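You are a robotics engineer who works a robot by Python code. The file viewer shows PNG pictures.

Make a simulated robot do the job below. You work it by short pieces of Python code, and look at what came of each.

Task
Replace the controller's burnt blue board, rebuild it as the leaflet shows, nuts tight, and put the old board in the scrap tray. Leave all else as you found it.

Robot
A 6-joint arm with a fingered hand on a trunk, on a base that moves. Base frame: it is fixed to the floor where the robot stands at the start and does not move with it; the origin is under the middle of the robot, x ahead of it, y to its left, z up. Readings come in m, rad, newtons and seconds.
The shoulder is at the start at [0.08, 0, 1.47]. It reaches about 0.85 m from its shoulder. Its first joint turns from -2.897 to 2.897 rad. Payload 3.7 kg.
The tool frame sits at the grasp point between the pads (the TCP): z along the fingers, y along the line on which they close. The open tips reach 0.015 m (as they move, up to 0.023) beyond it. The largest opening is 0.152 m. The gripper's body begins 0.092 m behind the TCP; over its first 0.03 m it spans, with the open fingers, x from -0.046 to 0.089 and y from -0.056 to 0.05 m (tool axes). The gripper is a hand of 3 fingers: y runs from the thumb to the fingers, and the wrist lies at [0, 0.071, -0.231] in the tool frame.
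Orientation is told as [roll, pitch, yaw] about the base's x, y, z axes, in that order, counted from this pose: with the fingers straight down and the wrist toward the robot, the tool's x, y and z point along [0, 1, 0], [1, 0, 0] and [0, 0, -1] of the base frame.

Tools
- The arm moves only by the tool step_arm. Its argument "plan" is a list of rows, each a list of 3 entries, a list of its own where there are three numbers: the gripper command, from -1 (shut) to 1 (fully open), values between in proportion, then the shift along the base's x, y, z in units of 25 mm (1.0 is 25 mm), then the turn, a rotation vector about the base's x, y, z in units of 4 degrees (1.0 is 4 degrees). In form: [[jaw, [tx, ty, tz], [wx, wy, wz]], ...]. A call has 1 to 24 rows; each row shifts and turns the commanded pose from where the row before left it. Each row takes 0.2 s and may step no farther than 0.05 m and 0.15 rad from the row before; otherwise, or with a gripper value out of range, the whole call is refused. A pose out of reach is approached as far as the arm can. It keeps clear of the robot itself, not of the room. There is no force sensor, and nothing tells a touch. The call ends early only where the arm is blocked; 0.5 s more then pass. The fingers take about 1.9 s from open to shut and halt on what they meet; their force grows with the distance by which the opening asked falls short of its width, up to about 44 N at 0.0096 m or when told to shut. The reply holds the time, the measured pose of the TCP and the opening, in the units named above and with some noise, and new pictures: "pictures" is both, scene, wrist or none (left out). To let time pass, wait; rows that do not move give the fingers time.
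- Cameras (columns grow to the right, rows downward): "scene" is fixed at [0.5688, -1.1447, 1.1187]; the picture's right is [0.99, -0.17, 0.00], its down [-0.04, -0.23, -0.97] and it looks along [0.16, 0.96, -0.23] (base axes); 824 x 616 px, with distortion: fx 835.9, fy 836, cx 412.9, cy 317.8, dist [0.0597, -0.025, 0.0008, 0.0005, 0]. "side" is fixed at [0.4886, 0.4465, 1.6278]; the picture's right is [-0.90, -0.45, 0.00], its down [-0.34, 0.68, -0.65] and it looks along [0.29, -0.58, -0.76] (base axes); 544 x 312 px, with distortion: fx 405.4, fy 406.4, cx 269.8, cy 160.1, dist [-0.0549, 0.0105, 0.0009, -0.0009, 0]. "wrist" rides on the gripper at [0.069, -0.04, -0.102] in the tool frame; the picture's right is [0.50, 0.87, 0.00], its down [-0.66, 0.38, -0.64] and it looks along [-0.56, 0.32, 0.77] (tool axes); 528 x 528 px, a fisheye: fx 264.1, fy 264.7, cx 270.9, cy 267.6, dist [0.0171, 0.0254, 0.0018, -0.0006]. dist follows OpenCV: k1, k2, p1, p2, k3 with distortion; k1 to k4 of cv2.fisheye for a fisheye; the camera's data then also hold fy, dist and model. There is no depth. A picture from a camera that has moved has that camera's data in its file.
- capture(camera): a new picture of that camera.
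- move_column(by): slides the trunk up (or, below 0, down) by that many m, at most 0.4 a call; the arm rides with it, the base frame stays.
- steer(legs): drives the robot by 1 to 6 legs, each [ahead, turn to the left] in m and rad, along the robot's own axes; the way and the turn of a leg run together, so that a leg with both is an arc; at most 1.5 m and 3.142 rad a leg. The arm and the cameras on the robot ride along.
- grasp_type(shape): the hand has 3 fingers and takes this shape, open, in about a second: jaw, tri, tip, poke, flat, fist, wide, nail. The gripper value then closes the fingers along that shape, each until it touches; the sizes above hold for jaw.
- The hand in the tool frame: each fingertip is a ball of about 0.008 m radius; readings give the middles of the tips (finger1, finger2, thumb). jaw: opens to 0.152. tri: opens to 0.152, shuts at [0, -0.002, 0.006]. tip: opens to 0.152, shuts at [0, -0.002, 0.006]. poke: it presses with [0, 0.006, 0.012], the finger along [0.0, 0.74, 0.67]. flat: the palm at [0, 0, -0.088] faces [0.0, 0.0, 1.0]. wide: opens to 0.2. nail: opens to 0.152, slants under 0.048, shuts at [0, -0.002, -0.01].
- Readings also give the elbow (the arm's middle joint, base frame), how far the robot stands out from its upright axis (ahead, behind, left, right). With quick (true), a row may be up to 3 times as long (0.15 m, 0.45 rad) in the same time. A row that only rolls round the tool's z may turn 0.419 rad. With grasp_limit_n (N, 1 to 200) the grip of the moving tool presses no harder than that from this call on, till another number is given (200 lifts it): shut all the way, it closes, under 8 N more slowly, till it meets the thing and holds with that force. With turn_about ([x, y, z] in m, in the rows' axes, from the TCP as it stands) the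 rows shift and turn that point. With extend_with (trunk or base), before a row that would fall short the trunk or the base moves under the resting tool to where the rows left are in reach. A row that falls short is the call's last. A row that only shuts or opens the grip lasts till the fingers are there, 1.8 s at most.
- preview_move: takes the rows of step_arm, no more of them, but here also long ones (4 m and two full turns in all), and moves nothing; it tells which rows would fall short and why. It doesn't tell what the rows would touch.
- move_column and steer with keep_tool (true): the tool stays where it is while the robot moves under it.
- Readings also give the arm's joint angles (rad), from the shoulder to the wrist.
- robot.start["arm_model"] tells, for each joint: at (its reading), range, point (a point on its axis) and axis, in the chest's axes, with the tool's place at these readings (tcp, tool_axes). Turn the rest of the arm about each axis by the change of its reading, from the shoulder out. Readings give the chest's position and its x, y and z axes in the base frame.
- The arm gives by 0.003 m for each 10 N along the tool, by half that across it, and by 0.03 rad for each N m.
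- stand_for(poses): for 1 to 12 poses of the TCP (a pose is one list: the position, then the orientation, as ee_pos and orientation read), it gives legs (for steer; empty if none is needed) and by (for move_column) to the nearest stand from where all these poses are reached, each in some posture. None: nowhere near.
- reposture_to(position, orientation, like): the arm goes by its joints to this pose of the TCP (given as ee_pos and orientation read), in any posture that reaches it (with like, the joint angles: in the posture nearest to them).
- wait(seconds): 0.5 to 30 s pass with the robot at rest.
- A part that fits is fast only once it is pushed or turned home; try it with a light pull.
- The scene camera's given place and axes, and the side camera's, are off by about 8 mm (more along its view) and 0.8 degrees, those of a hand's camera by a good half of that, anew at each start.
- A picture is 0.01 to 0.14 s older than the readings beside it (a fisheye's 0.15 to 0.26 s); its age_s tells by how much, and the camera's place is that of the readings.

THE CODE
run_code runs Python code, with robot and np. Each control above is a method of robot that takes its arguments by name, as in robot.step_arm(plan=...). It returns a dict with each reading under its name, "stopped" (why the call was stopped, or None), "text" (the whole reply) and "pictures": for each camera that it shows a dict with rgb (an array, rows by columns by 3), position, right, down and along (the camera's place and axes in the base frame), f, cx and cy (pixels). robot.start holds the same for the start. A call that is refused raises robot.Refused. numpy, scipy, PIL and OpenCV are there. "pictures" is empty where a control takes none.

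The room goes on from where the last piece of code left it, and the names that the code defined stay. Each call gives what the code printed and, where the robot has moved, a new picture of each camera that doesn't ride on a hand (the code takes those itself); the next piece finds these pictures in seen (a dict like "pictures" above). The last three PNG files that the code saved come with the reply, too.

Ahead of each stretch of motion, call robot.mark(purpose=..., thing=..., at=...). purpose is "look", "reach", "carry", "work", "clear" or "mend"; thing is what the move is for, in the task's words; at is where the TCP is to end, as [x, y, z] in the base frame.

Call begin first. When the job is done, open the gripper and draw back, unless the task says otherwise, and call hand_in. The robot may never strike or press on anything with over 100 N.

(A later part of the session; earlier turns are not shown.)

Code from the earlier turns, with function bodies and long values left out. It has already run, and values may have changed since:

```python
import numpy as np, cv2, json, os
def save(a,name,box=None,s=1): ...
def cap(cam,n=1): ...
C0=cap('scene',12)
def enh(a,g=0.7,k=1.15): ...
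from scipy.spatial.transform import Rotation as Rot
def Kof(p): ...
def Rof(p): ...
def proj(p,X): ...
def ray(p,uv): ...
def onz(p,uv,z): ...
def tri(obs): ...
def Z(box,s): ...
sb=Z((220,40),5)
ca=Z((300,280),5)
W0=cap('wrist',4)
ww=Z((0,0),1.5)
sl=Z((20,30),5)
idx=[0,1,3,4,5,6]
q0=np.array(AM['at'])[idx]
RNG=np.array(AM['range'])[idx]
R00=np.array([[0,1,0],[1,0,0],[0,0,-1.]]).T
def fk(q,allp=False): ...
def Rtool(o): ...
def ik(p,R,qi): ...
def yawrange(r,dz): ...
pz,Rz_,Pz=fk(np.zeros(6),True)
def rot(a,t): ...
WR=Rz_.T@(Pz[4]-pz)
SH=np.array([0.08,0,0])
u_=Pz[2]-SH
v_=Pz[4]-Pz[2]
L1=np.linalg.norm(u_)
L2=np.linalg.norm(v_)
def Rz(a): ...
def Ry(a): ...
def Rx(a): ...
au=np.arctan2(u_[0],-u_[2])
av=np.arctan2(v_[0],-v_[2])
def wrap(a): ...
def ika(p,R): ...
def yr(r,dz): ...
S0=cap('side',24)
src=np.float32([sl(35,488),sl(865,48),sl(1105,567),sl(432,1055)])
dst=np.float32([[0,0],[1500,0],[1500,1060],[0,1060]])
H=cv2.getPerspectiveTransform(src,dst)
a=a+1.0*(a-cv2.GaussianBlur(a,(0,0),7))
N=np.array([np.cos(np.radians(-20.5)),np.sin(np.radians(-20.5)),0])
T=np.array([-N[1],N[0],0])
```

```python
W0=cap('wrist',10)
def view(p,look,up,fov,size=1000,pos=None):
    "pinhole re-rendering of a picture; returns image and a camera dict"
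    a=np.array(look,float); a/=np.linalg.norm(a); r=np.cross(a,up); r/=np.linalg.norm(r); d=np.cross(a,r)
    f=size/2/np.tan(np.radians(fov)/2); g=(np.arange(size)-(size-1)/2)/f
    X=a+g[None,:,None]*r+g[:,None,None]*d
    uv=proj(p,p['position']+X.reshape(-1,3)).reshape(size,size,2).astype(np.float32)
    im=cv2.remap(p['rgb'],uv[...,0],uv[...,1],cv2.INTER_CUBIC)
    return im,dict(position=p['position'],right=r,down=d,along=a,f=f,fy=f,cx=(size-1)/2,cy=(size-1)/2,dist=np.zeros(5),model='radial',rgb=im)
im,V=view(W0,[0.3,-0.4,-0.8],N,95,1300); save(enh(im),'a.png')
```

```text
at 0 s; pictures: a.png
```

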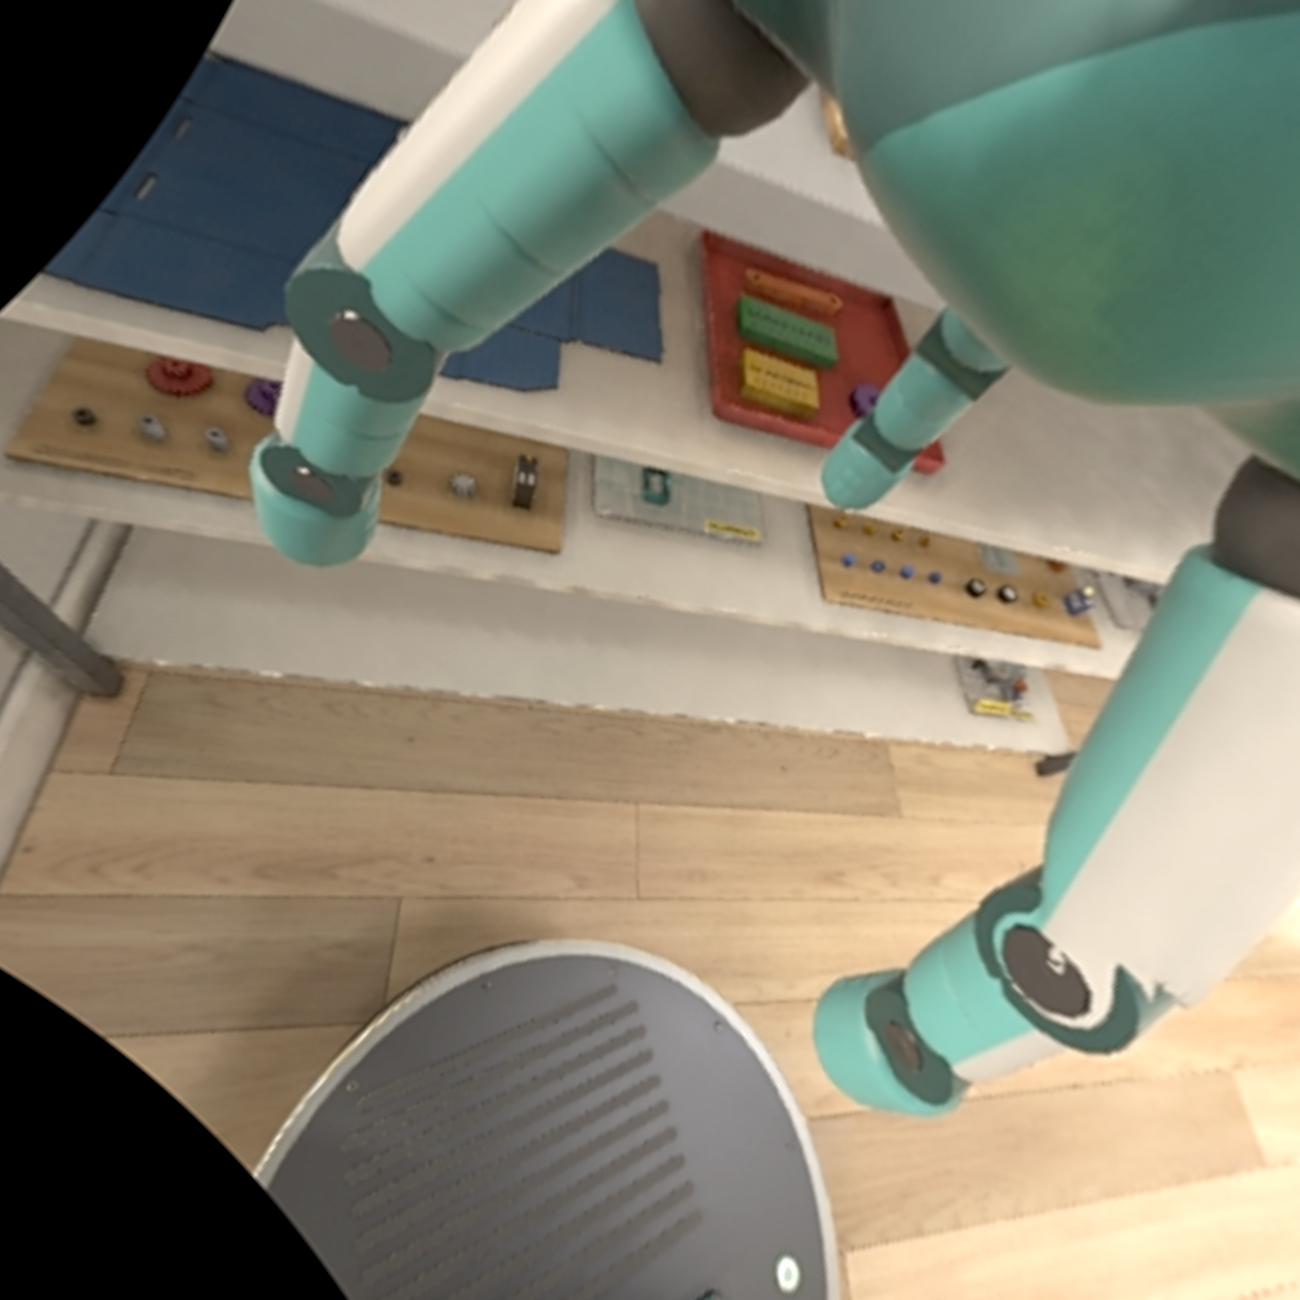

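```python
sd=Z((280,100),5)
def nt(X): X=np.array(X); return np.stack([X@N,X@T,X[...,2]],-1)
def xy(n,t,z): return N*n+T*t+np.array([0,0,z])
X,e=tri([(V,(1040,772)),(S0,sd(900,358))]); print('foot',nt(X),e)
for z in (0,0.05,0.1,0.15,0.2,0.25,0.3,0.35,0.4,0.45,0.5,0.55,0.6):
    print(z,'low',nt(onz(V,[(300,683),(700,721),(1000,750)],z))[:,0],nt(onz(S0,[sd(770,440),sd(560,670),sd(200,1050)],z))[:,0],
    'mid',nt(onz(V,[(150,525),(600,598),(1050,668)],z))[:,0],nt(onz(S0,[sd(640,470),sd(300,810)],z))[:,0],'top',nt(onz(V,[(200,365),(700,478),(1050,562)],z))[:,0])
print('floor board lines',nt(onz(V,[(120,773),(900,816),(0,897),(1000,898),(60,1035),(880,1000)],0)))
print('left foot',nt(onz(V,(100,695),0)),'right foot',nt(onz(V,(1040,772),0)),nt(onz(S0,sd(900,358),0)))
```

```text
foot [ 0.5815 -1.0291 -0.0078] [array([0.5, 0.4]), array([-0.2,  0. ])]
0 low [0.5906 0.6041 0.6176] [0.6155 0.605  0.5952] mid [0.8089 0.8166 0.8369] [0.6848 0.6782] top [1.1406 1.1603 1.1646]
0.05 low [0.5719 0.5846 0.5974] [0.6059 0.5956 0.5861] mid [0.7781 0.7853 0.8045] [0.673  0.6666] top [1.0914 1.1099 1.114 ]
0.1 low [0.5532 0.5652 0.5772] [0.5962 0.5863 0.5771] mid [0.7473 0.7541 0.7721] [0.6613 0.655 ] top [1.0421 1.0596 1.0634]
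0.15 low [0.5346 0.5457 0.557 ] [0.5866 0.577  0.5681] mid [0.7165 0.7228 0.7397] [0.6495 0.6435] top [0.9929 1.0092 1.0128]
0.2 low [0.5159 0.5263 0.5368] [0.5769 0.5677 0.5591] mid [0.6856 0.6916 0.7073] [0.6377 0.6319] top [0.9436 0.9589 0.9622]
0.25 low [0.4972 0.5069 0.5166] [0.5673 0.5583 0.55  ] mid [0.6548 0.6603 0.675 ] [0.6259 0.6203] top [0.8943 0.9086 0.9116]
0.3 low [0.4785 0.4874 0.4964] [0.5576 0.549  0.541 ] mid [0.624  0.6291 0.6426] [0.6141 0.6087] top [0.8451 0.8582 0.861 ]
0.35 low [0.4598 0.468  0.4762] [0.548  0.5397 0.532 ] mid [0.5932 0.5978 0.6102] [0.6024 0.5972] top [0.7958 0.8079 0.8105]
0.4 low [0.4411 0.4485 0.456 ] [0.5383 0.5303 0.523 ] mid [0.5623 0.5666 0.5778] [0.5906 0.5856] top [0.7466 0.7575 0.7599]
0.45 low [0.4224 0.4291 0.4358] [0.5287 0.521  0.5139] mid [0.5315 0.5353 0.5455] [0.5788 0.574 ] top [0.6973 0.7072 0.7093]
0.5 low [0.4037 0.4097 0.4157] [0.519  0.5117 0.5049] mid [0.5007 0.5041 0.5131] [0.567  0.5624] top [0.6481 0.6568 0.6587]
0.55 low [0.385  0.3902 0.3955] [0.5094 0.5024 0.4959] mid [0.4699 0.4728 0.4807] [0.5552 0.5509] top [0.5988 0.6065 0.6081]
0.6 low [0.3663 0.3708 0.3753] [0.4997 0.493  0.4868] mid [0.439  0.4416 0.4483] [0.5435 0.5393] top [0.5496 0.5561 0.5575]
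floor board lines [[ 0.4466  0.5322  0.    ]
 [ 0.4664 -0.64    0.    ]
 [ 0.3031  0.5947  0.    ]
 [ 0.3327 -0.8279  0.    ]
 [ 0.1711  0.4937  0.    ]
 [ 0.18   -0.5375  0.    ]]
left foot [0.5437 0.5856 0.    ] right foot [ 0.5795 -1.0179  0.    ] [ 0.5793 -1.0224  0.    ]
at 0 s; pictures: none, as the robot has not moved
```

```python
ST=dict(p=np.array([0.3284,-0.025,0.7985]),R=R00.copy(),g=1.0,r=robot.start)
LOG=[]
def chest(r=None):
    r=r or ST['r']; return np.array(r['chest position']),np.array(r['chest axes']).T
def marg(p,R,ch=None,dzc=0):
    c,Rc=ch or chest(); c=c+np.array([0,0,dzc]); return ika(Rc.T@(p-c),Rc.T@R)
def RY(deg,tilt=(0,0)): return Rot.from_rotvec(np.radians([tilt[0],tilt[1],0])).as_matrix()@Rz(np.radians(deg))@R00
def yawof(R): return np.degrees(np.arctan2(R[1,1],R[0,1]))
def gof(op): return float(np.clip(op/0.152*2-1,-1,1))
ST['yaw']=0.0
def path(wps,v=0.03,w=8.0,smooth=True):
    "wps: list of (pos,yaw_deg,grip or None). v m/row, w deg/row. Returns dense list of (p,yaw,g); a rounded, eased path"
    P=[np.r_[ST['p'],ST['yaw'],ST['g']]]
    for p,y,g in wps: P.append(np.r_[p,P[-1][3] if y is None else y,P[-1][4] if g is None else g])
    P=np.array(P); d=np.diff(P,axis=0)
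    c=np.maximum(np.maximum(np.linalg.norm(d[:,:3],axis=1)/v,np.abs(d[:,3])/w),1e-6); s=np.r_[0,np.cumsum(c)]
    n=int(np.ceil(s[-1]-1e-6))
    if smooth and n>=3:
        k=np.ones(n+1); k[0]=0.55; k[-1]=0.45; u=np.cumsum(k)/k.sum()*s[-1]
    else: u=np.arange(1,max(n,1)+1)/max(n,1)*s[-1]
    Q=np.stack([np.interp(u,s,P[:,i]) for i in range(5)],1)
    return [(q[:3],q[3],q[4]) for q in Q]
def check(pts,dzc=0,ch=None,verbose=False):
    ms=[marg(p,RY(y),ch,dzc) for p,y,g in pts]
    if verbose:
        for (p,y,g),(q,m) in zip(pts,ms): print(p,round(y),q,round(m,3))
    return min(m for q,m in ms)
def rows_of(pts):
    rows=[]; p0,y0=ST['p'],ST['yaw']
    for p,y,g in pts:
        rows.append([float(g),[float(x) for x in (p-p0)/0.025],[0.,0.,float((y-y0)/4)]]); p0,y0=p,y
    return rows
def note(r):
    ST['r']=r; LOG.append((dict(p=ST['p'].copy(),yaw=ST['yaw'],g=ST['g']),{k:v for k,v in r.items() if k!='pictures'}))
def show(r=None):
    r=r or ST['r']
    print('t',r['clock'],'cmd',ST['p'],round(ST['yaw'],1),'| d(mm)',np.round((np.array(r['ee_pos'])-ST['p'])*1000,1),'ori',np.round(np.degrees(r['orientation']),1),'open',r['opening'],'stop',r['stopped'],'chest z',r['chest position'][2])
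def run(pts,quiet=False,**kw):
    for i in range(0,len(pts),24):
        ch=pts[i:i+24]; r=robot.step_arm(plan=rows_of(ch),**kw)
        ST['p'],ST['yaw'],ST['g']=np.array(ch[-1][0]),float(ch[-1][1]),float(ch[-1][2]); note(r)
        if r['stopped']: print('STOPPED',r['text']); raise RuntimeError('stopped')
    if not quiet: show()
    return r
pts=path([([0.385,0.0,0.825],-35,None),([0.42,0.04,0.88],-62,None),([0.43,0.08,0.95],-85,None)])
print(check(pts,verbose=True))
print(robot.preview_move(plan=rows_of(pts))['text'])
```

```text
[ 0.3353 -0.022   0.8017] -4 [ 0.0875  0.1484  1.1442 -0.0095 -1.9905 -0.0142] 0.017
[ 0.3478 -0.0164  0.8076] -12 [ 0.0961  0.179   1.1263  0.0796 -1.999   0.1196] 0.008
[ 0.3603 -0.0109  0.8134] -20 [ 0.1037  0.2062  1.112   0.1685 -1.9965  0.2554] 0.011
[ 0.3728 -0.0054  0.8193] -27 [ 0.1101  0.2297  1.102   0.2555 -1.9835  0.3919] 0.024
[0.3852 0.0002 0.8253] -35 [ 0.1147  0.2491  1.098   0.3389 -1.9611  0.5286] 0.046
[0.3952 0.0117 0.8411] -43 [ 0.1025  0.2431  1.1699  0.4328 -1.9676  0.7002] 0.04
[0.4052 0.0231 0.8568] -51 [ 0.0885  0.2377  1.2394  0.5179 -1.9568  0.8741] 0.05
[0.4153 0.0346 0.8725] -58 [ 0.0722  0.2333  1.3065  0.5906 -1.9306  1.0473] 0.077
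[0.4218 0.0471 0.8924] -66 [ 0.0509  0.2177  1.4044  0.6526 -1.9063  1.2332] 0.101
[0.4251 0.0605 0.9159] -74 [ 0.0239  0.1968  1.5227  0.699  -1.8813  1.43  ] 0.126
[0.4285 0.074  0.9394] -82 [-0.0075  0.1832  1.6307  0.7225 -1.8462  1.6233] 0.161
[0.43 0.08 0.95] -85 [-0.0231  0.1795  1.6762  0.7252 -1.8287  1.7092] 0.178
0.008141101431317521
every row is in reach
fingertips at the last pose, as now bent (base frame): [[0.506, 0.043, 0.944], [0.361, 0.031, 0.944], [0.423, 0.162, 0.944]]
at 0 s; pictures: scene, side
```

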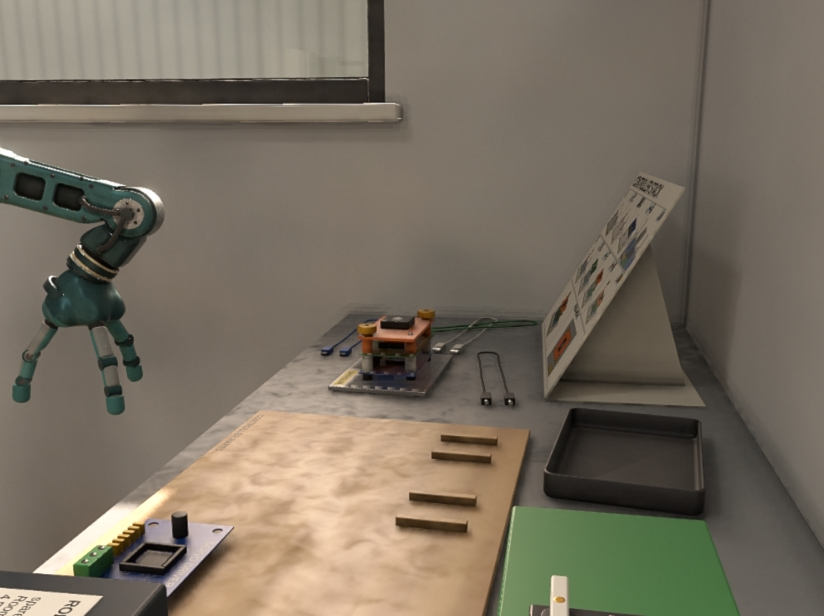

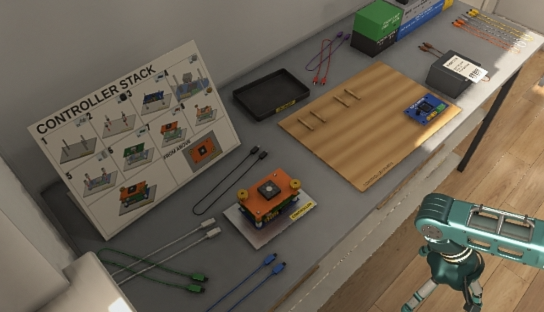

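```python
robot.mark(purpose='reach',thing='near nut of the controller',at=[0.689,-0.096,0.858])
run(pts)
PICS={}
def snap(name,n=4):
    p=cap('wrist',n); p['cmd']=(ST['p'].copy(),ST['yaw'],ST['g']); p['r']={k:v for k,v in ST['r'].items() if k not in('pictures',)}; PICS[name]=p; return p
CAMT=np.array([0.069,-0.04,-0.102])
RC=R00.T@Rof(W0)
def tcp_from_cam(p):
    R=Rof(p)@RC.T; return p['position']-R@CAMT,R
p=snap('up'); t,R=tcp_from_cam(p); print(t,yawof(R),R[:,2]); print(ST['r']['text'])
r=robot.steer(legs=[[0.2366,-0.361]]); note(r); print(r['text'])
p=snap('stand'); t,R=tcp_from_cam(p); print(t,yawof(R),R[:,2])
save(enh(p['rgb']),'w.png',s=2)
```

```text
t 2.9 cmd [0.43 0.08 0.95] -85.0 | d(mm) [ 1.1 -1.4 -0.5] ori [  0.1   0.1 -85.1] open 0.1517 stop None chest z 1.4702
[0.4302 0.0815 0.95  ] -85.23245235406465 [ 0.0006  0.0017 -1.    ]
clock: 2.9
ee_pos: [0.4311, 0.0786, 0.9495]
orientation: [0.002, 0.002, -1.485]
opening: 0.1517
shape: jaw
fingertips: [[0.073, 0.0419, 0.0058], [-0.0737, 0.042, 0.0064], [0.0, -0.084, 0.0057]]
joint angles: [-0.023, 0.176, 0.0, 1.679, 0.726, -1.827, 1.71]
elbow: [0.1725, 0.0026, 1.1409]
joints allow a turn about the tool's z of: [1.222, -0.175]
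trunk travel left (down, up): [-0.83, 0.01]
robot x, y, heading: [0.0017, -0.0015, 0.004]
stands out: [0.521, 0.268, 0.304, 0.304]
chest position: [-0.0002, 0.0014, 1.4702]
chest axes: [[1.0, 0.0, 0.0], [0.0, 1.0, 0.0], [0.0, 0.0, 1.0]]
clock: 5.2
ee_pos: [0.6627, -0.1207, 0.9487]
orientation: [-0.001, 0.002, -1.846]
opening: 0.1517
shape: jaw
fingertips: [[0.073, 0.0419, 0.0058], [-0.0737, 0.042, 0.0064], [0.0, -0.084, 0.0057]]
joint angles: [-0.021, 0.178, 0.0, 1.677, 0.728, -1.827, 1.707]
elbow: [0.3993, -0.1038, 1.1394]
trunk travel left (down, up): [-0.83, 0.01]
robot x, y, heading: [0.233, -0.0407, -0.362]
stands out: [0.523, 0.268, 0.304, 0.304]
chest position: [0.2357, -0.0429, 1.4713]
chest axes: [[0.9352, -0.3542, -0.0018], [0.3542, 0.9352, 0.0002], [0.0016, -0.0009, 1.0]]
[ 0.6638 -0.1212  0.9495] -105.80072125255468 [ 0.0004  0.0013 -1.    ]
at 5 s; pictures: scene, side, w.png
```

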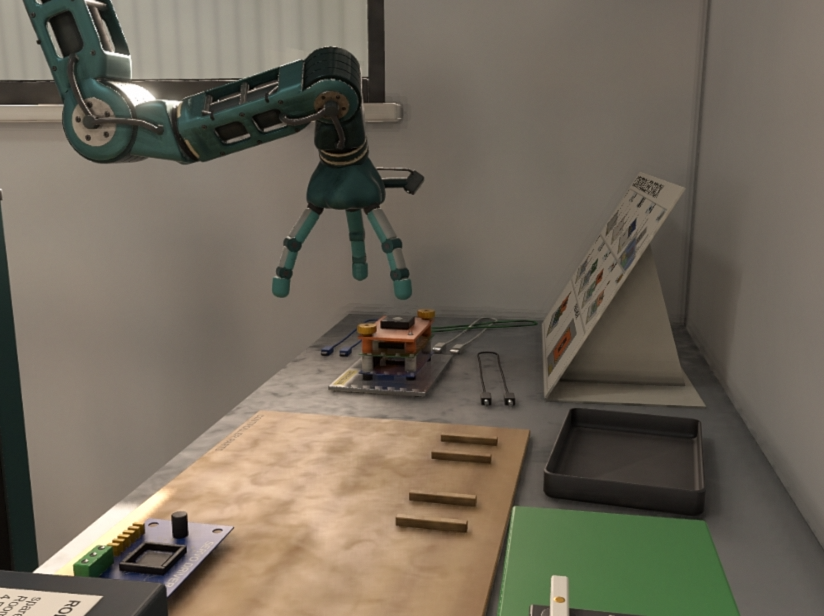

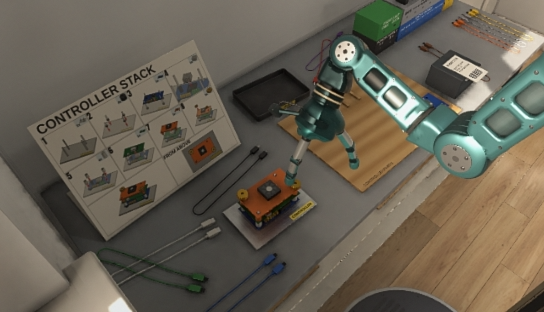

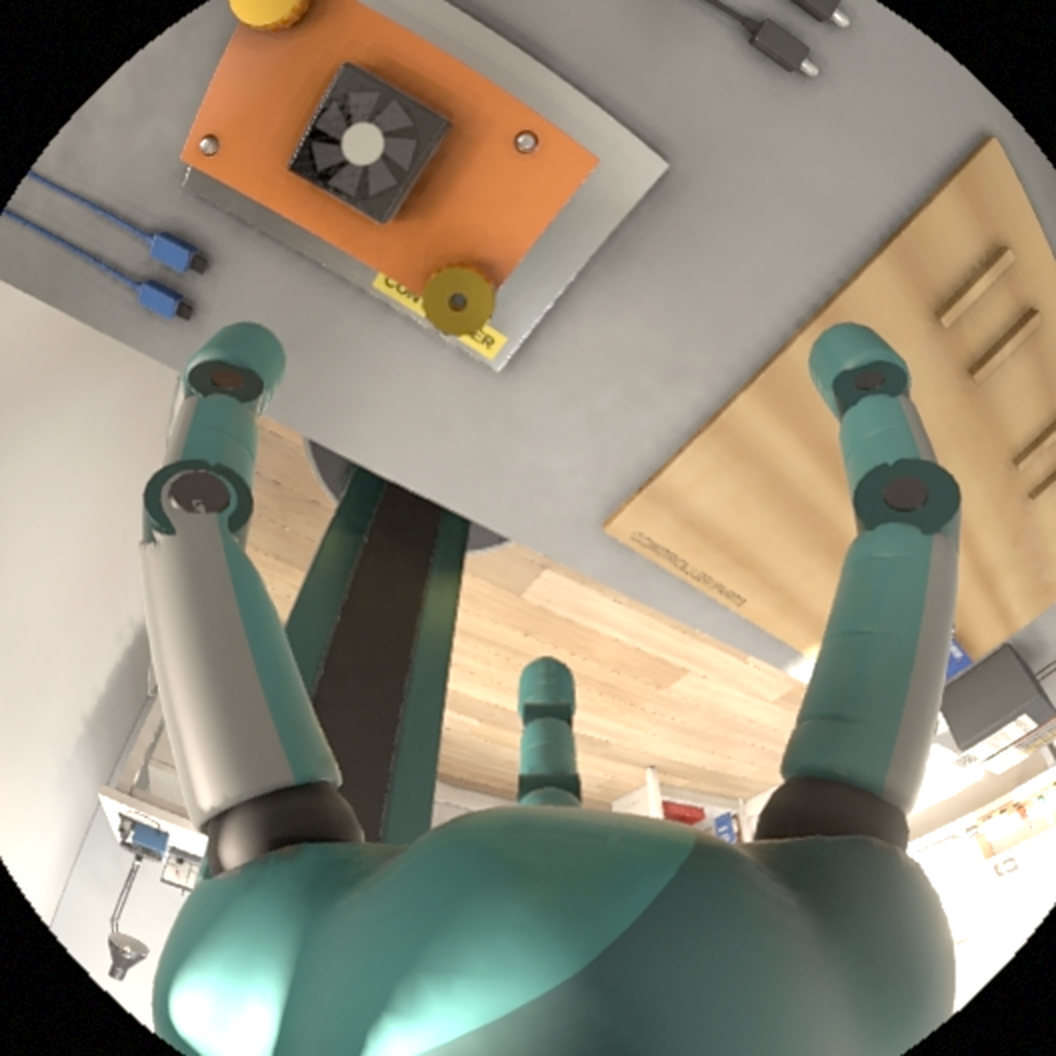

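```python
def fkw(r):
    c,Rc=chest(r); a,b=fk(np.array(r['joint angles'])[idx]); return c+Rc@a,Rc@b
for i in range(3):
    r=robot.wait(seconds=0.5); p=cap('wrist',1); t,R=tcp_from_cam(p)
    print(r['ee_pos'],r['orientation'],r['joint angles'],r['chest position'],r['chest axes'][0],'\n   cam',t,round(yawof(R),2),R[:,2],'fk',fkw(r)[0],r['fingertips'])
note(r)
for i in range(3):
    p=cap('wrist',1); t,R=tcp_from_cam(p); print(t,yawof(R),p['position'],p['age_s'])
pv=robot.preview_move(plan=[[1,[0,0,0],[0,0,0]]]); print(pv)
```

```text
[0.6619, -0.1204, 0.9487] [0.001, 0.002, -1.846] [-0.021, 0.178, 0.0, 1.677, 0.728, -1.827, 1.707] [0.2336, -0.0413, 1.4696] [0.9351, -0.3545, -0.0007] 
   cam [ 0.6622 -0.1194  0.9488] -105.8 [ 0.0003  0.0028 -1.    ] fk [ 0.6634 -0.1202  0.949 ] [[0.073, 0.0419, 0.0058], [-0.0737, 0.042, 0.0064], [0.0, -0.084, 0.0057]]
[0.6623, -0.1213, 0.95] [0.001, 0.002, -1.846] [-0.021, 0.178, 0.0, 1.677, 0.728, -1.829, 1.707] [0.2319, -0.0413, 1.4712] [0.935, -0.3545, 0.0001] 
   cam [ 0.6623 -0.1205  0.9502] -105.79 [ 0.0016  0.0004 -1.    ] fk [ 0.6616 -0.1204  0.9509] [[0.073, 0.0419, 0.0058], [-0.0737, 0.042, 0.0064], [0.0, -0.084, 0.0057]]
[0.6623, -0.1213, 0.95] [0.001, 0.002, -1.846] [-0.021, 0.178, 0.0, 1.677, 0.728, -1.829, 1.707] [0.2318, -0.0413, 1.4712] [0.9351, -0.3545, 0.0002] 
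   cam [ 0.6622 -0.1205  0.9502] -105.79 [ 0.0017  0.0004 -1.    ] fk [ 0.6615 -0.1204  0.9509] [[0.073, 0.0419, 0.0058], [-0.0737, 0.042, 0.0064], [0.0, -0.084, 0.0057]]
[ 0.6622 -0.1205  0.9502] -105.78735737583548 [ 0.7393 -0.1008  1.0523] 0.192
[ 0.6622 -0.1205  0.9502] -105.78735737583548 [ 0.7393 -0.1008  1.0523] 0.192
[ 0.6622 -0.1205  0.9502] -105.78735737583548 [ 0.7393 -0.1008  1.0523] 0.192
{'stopped': None, 'text': 'every row is in reach\nfingertips at the last pose, as now bent (base frame): [[0.721, -0.181, 0.944], [0.58, -0.142, 0.943], [0.684, -0.04, 0.944]]', 'every row is in reach': '', 'fingertips at the last pose, as now bent (base frame)': [[0.721, -0.181, 0.944], [0.58, -0.142, 0.943], [0.684, -0.04, 0.944]], 'pictures': {}}
at 7 s; pictures: scene, side
```

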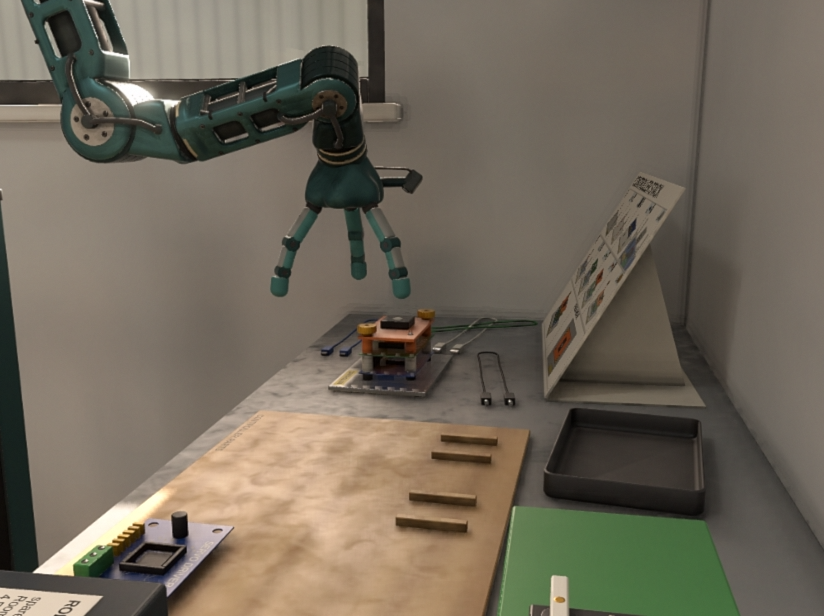

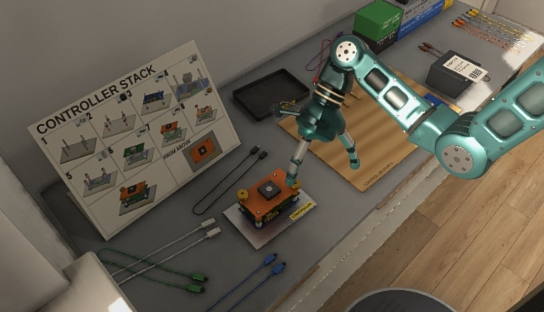

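```python
ST['p']=np.array([0.6622,-0.1207,0.950]); ST['yaw']=-105.75
p=snap('a0',6); PICS['a0']['scene']=cap('scene',4); PICS['a0']['side']=cap('side',4)
print(tri([(p,(457.5/2,300/2)),(C0,ca(335,226))]),onz(p,(457.5/2,300/2),0.862))
def snapall(name,n=5):
    p=snap(name,n); p['scene']=cap('scene',n); p['side']=cap('side',n); return p
pts=path([([0.678,-0.105,0.925],-140,gof(0.11))]); print(check(pts)); run(pts); p1=snapall('a1')
pts=path([([0.688,-0.094,0.895],-170,gof(0.07))]); print(check(pts)); run(pts); p2=snapall('a2')
save(enh(p1['rgb'],0.9,1.05),'a.png',s=2); save(enh(p2['rgb'],0.9,1.05),'b.png',s=2); save(enh(p2['scene']['rgb']),'c.png',(280,220,500,410),5)
print(ST['r']['fingertips'])
```

```text
(array([ 0.6848, -0.0832,  0.8577]), [array([ 0.8, -2. ]), array([-1.2, -0.3])]) [ 0.6844 -0.0833  0.862 ]
0.2311614804778781
t 8.3 cmd [ 0.678 -0.105  0.925] -140.0 | d(mm) [ 0.2 -0.9  1.3] ori [   0.1    0.2 -139.9] open 0.1136 stop None chest z 1.4712
0.20368936707180474
t 9.8 cmd [ 0.688 -0.094  0.895] -170.0 | d(mm) [ 0.3 -1.2  0.7] ori [   0.1    0.1 -170.2] open 0.0694 stop None chest z 1.4712
[[0.037, 0.0201, 0.0068], [-0.0359, 0.0215, 0.0056], [0.0007, -0.0435, 0.0063]]
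at 10 s; pictures: scene, side, a.png, b.png, c.png
```

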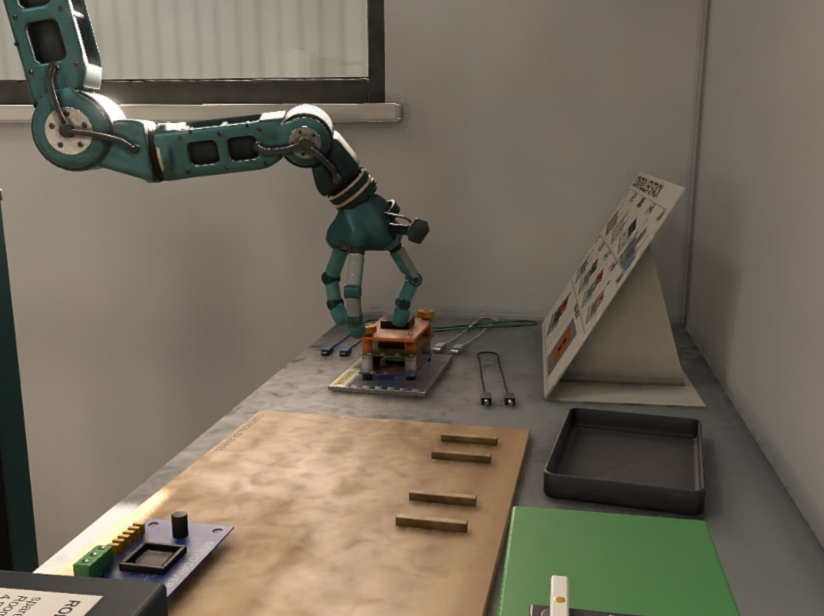

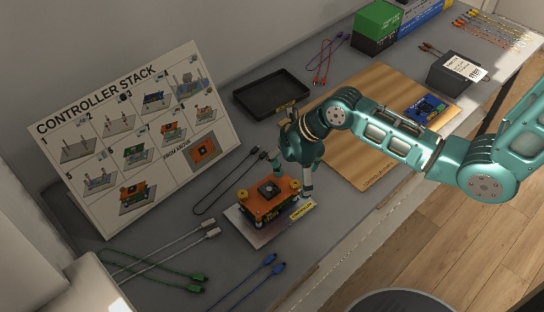

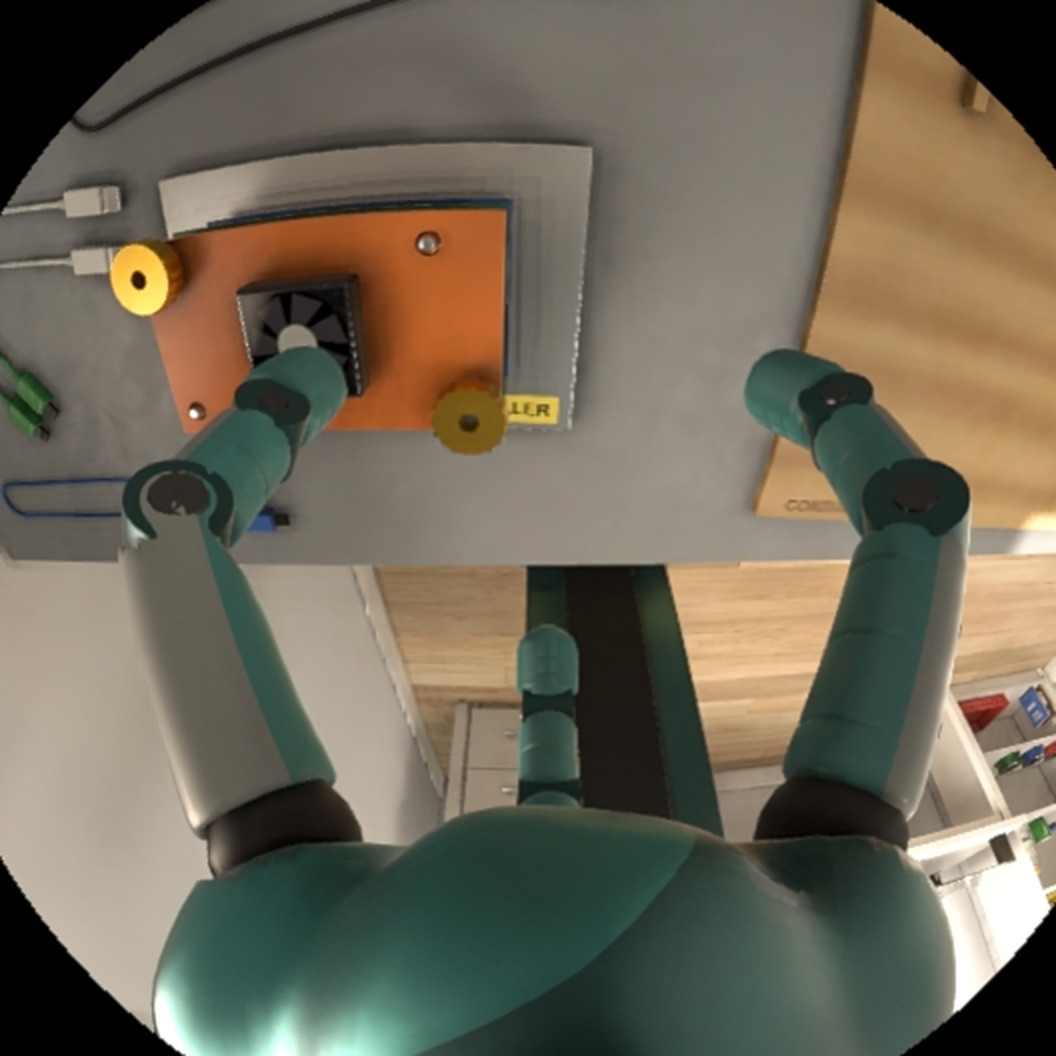

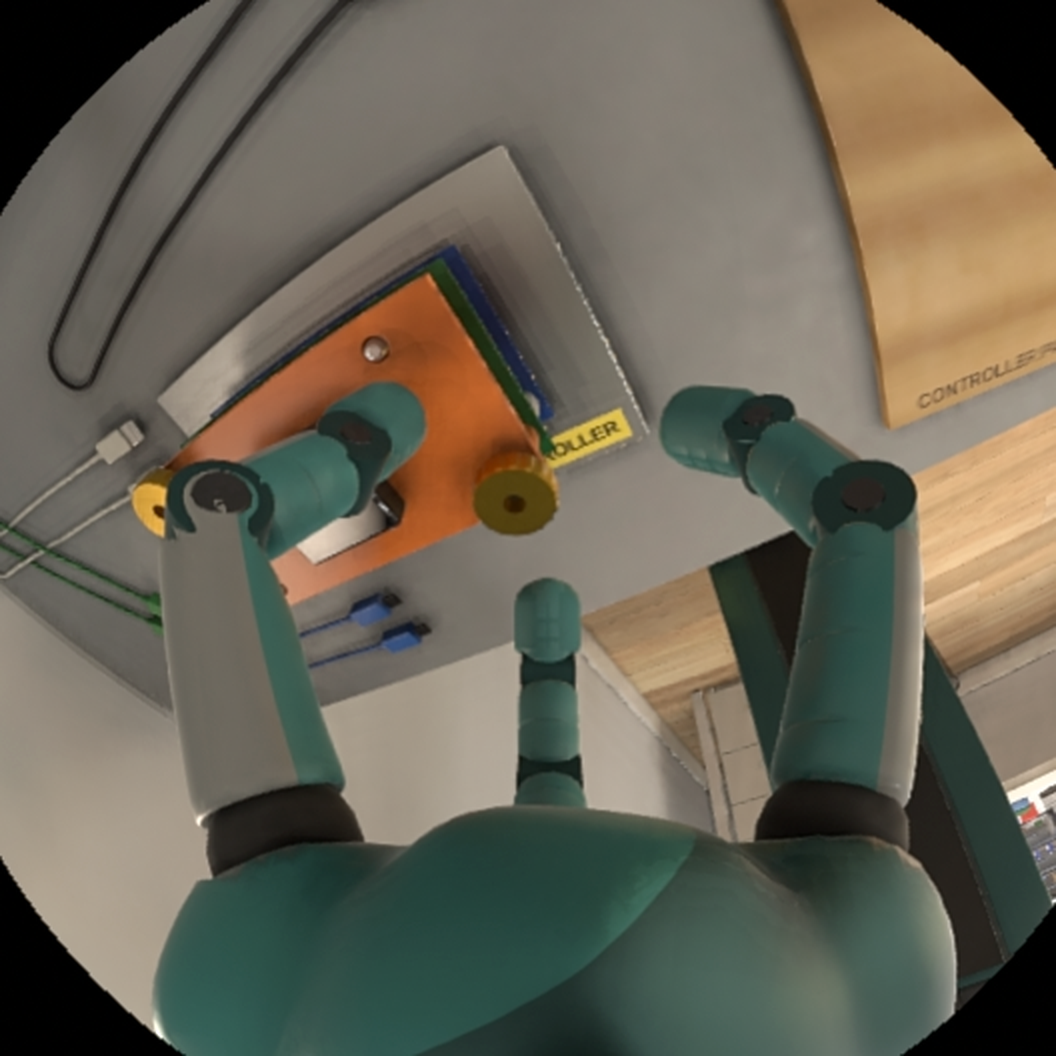

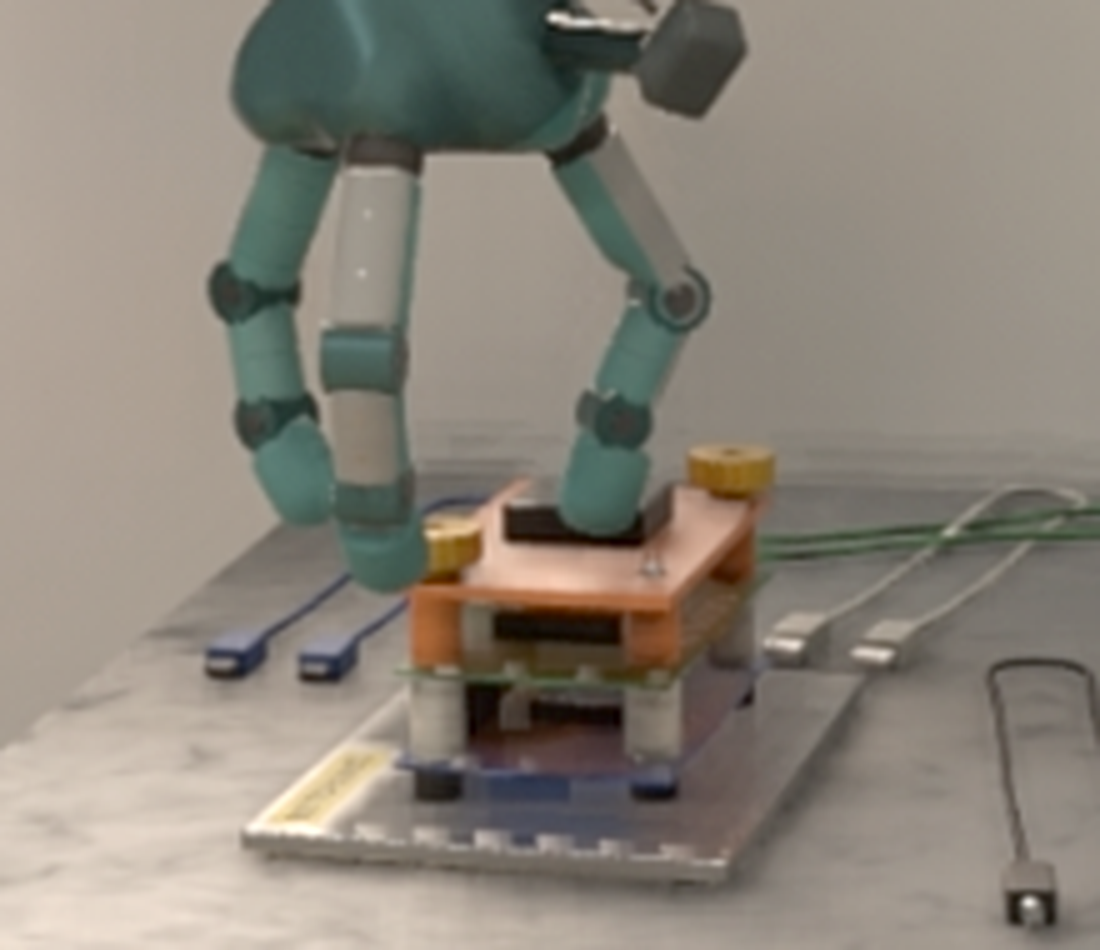

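```python
save(enh(PICS['a0']['rgb'],0.9,1.05),'a.png',(0,0,528,330),3)
save(enh(PICS['a1']['rgb'],0.8,1.1),'b.png',(0,0,528,330),3)
save(enh(PICS['a2']['rgb'],0.8,1.1),'c.png',(0,40,528,370),3)
```

```text
at 10 s; pictures: a.png, b.png, c.png
```

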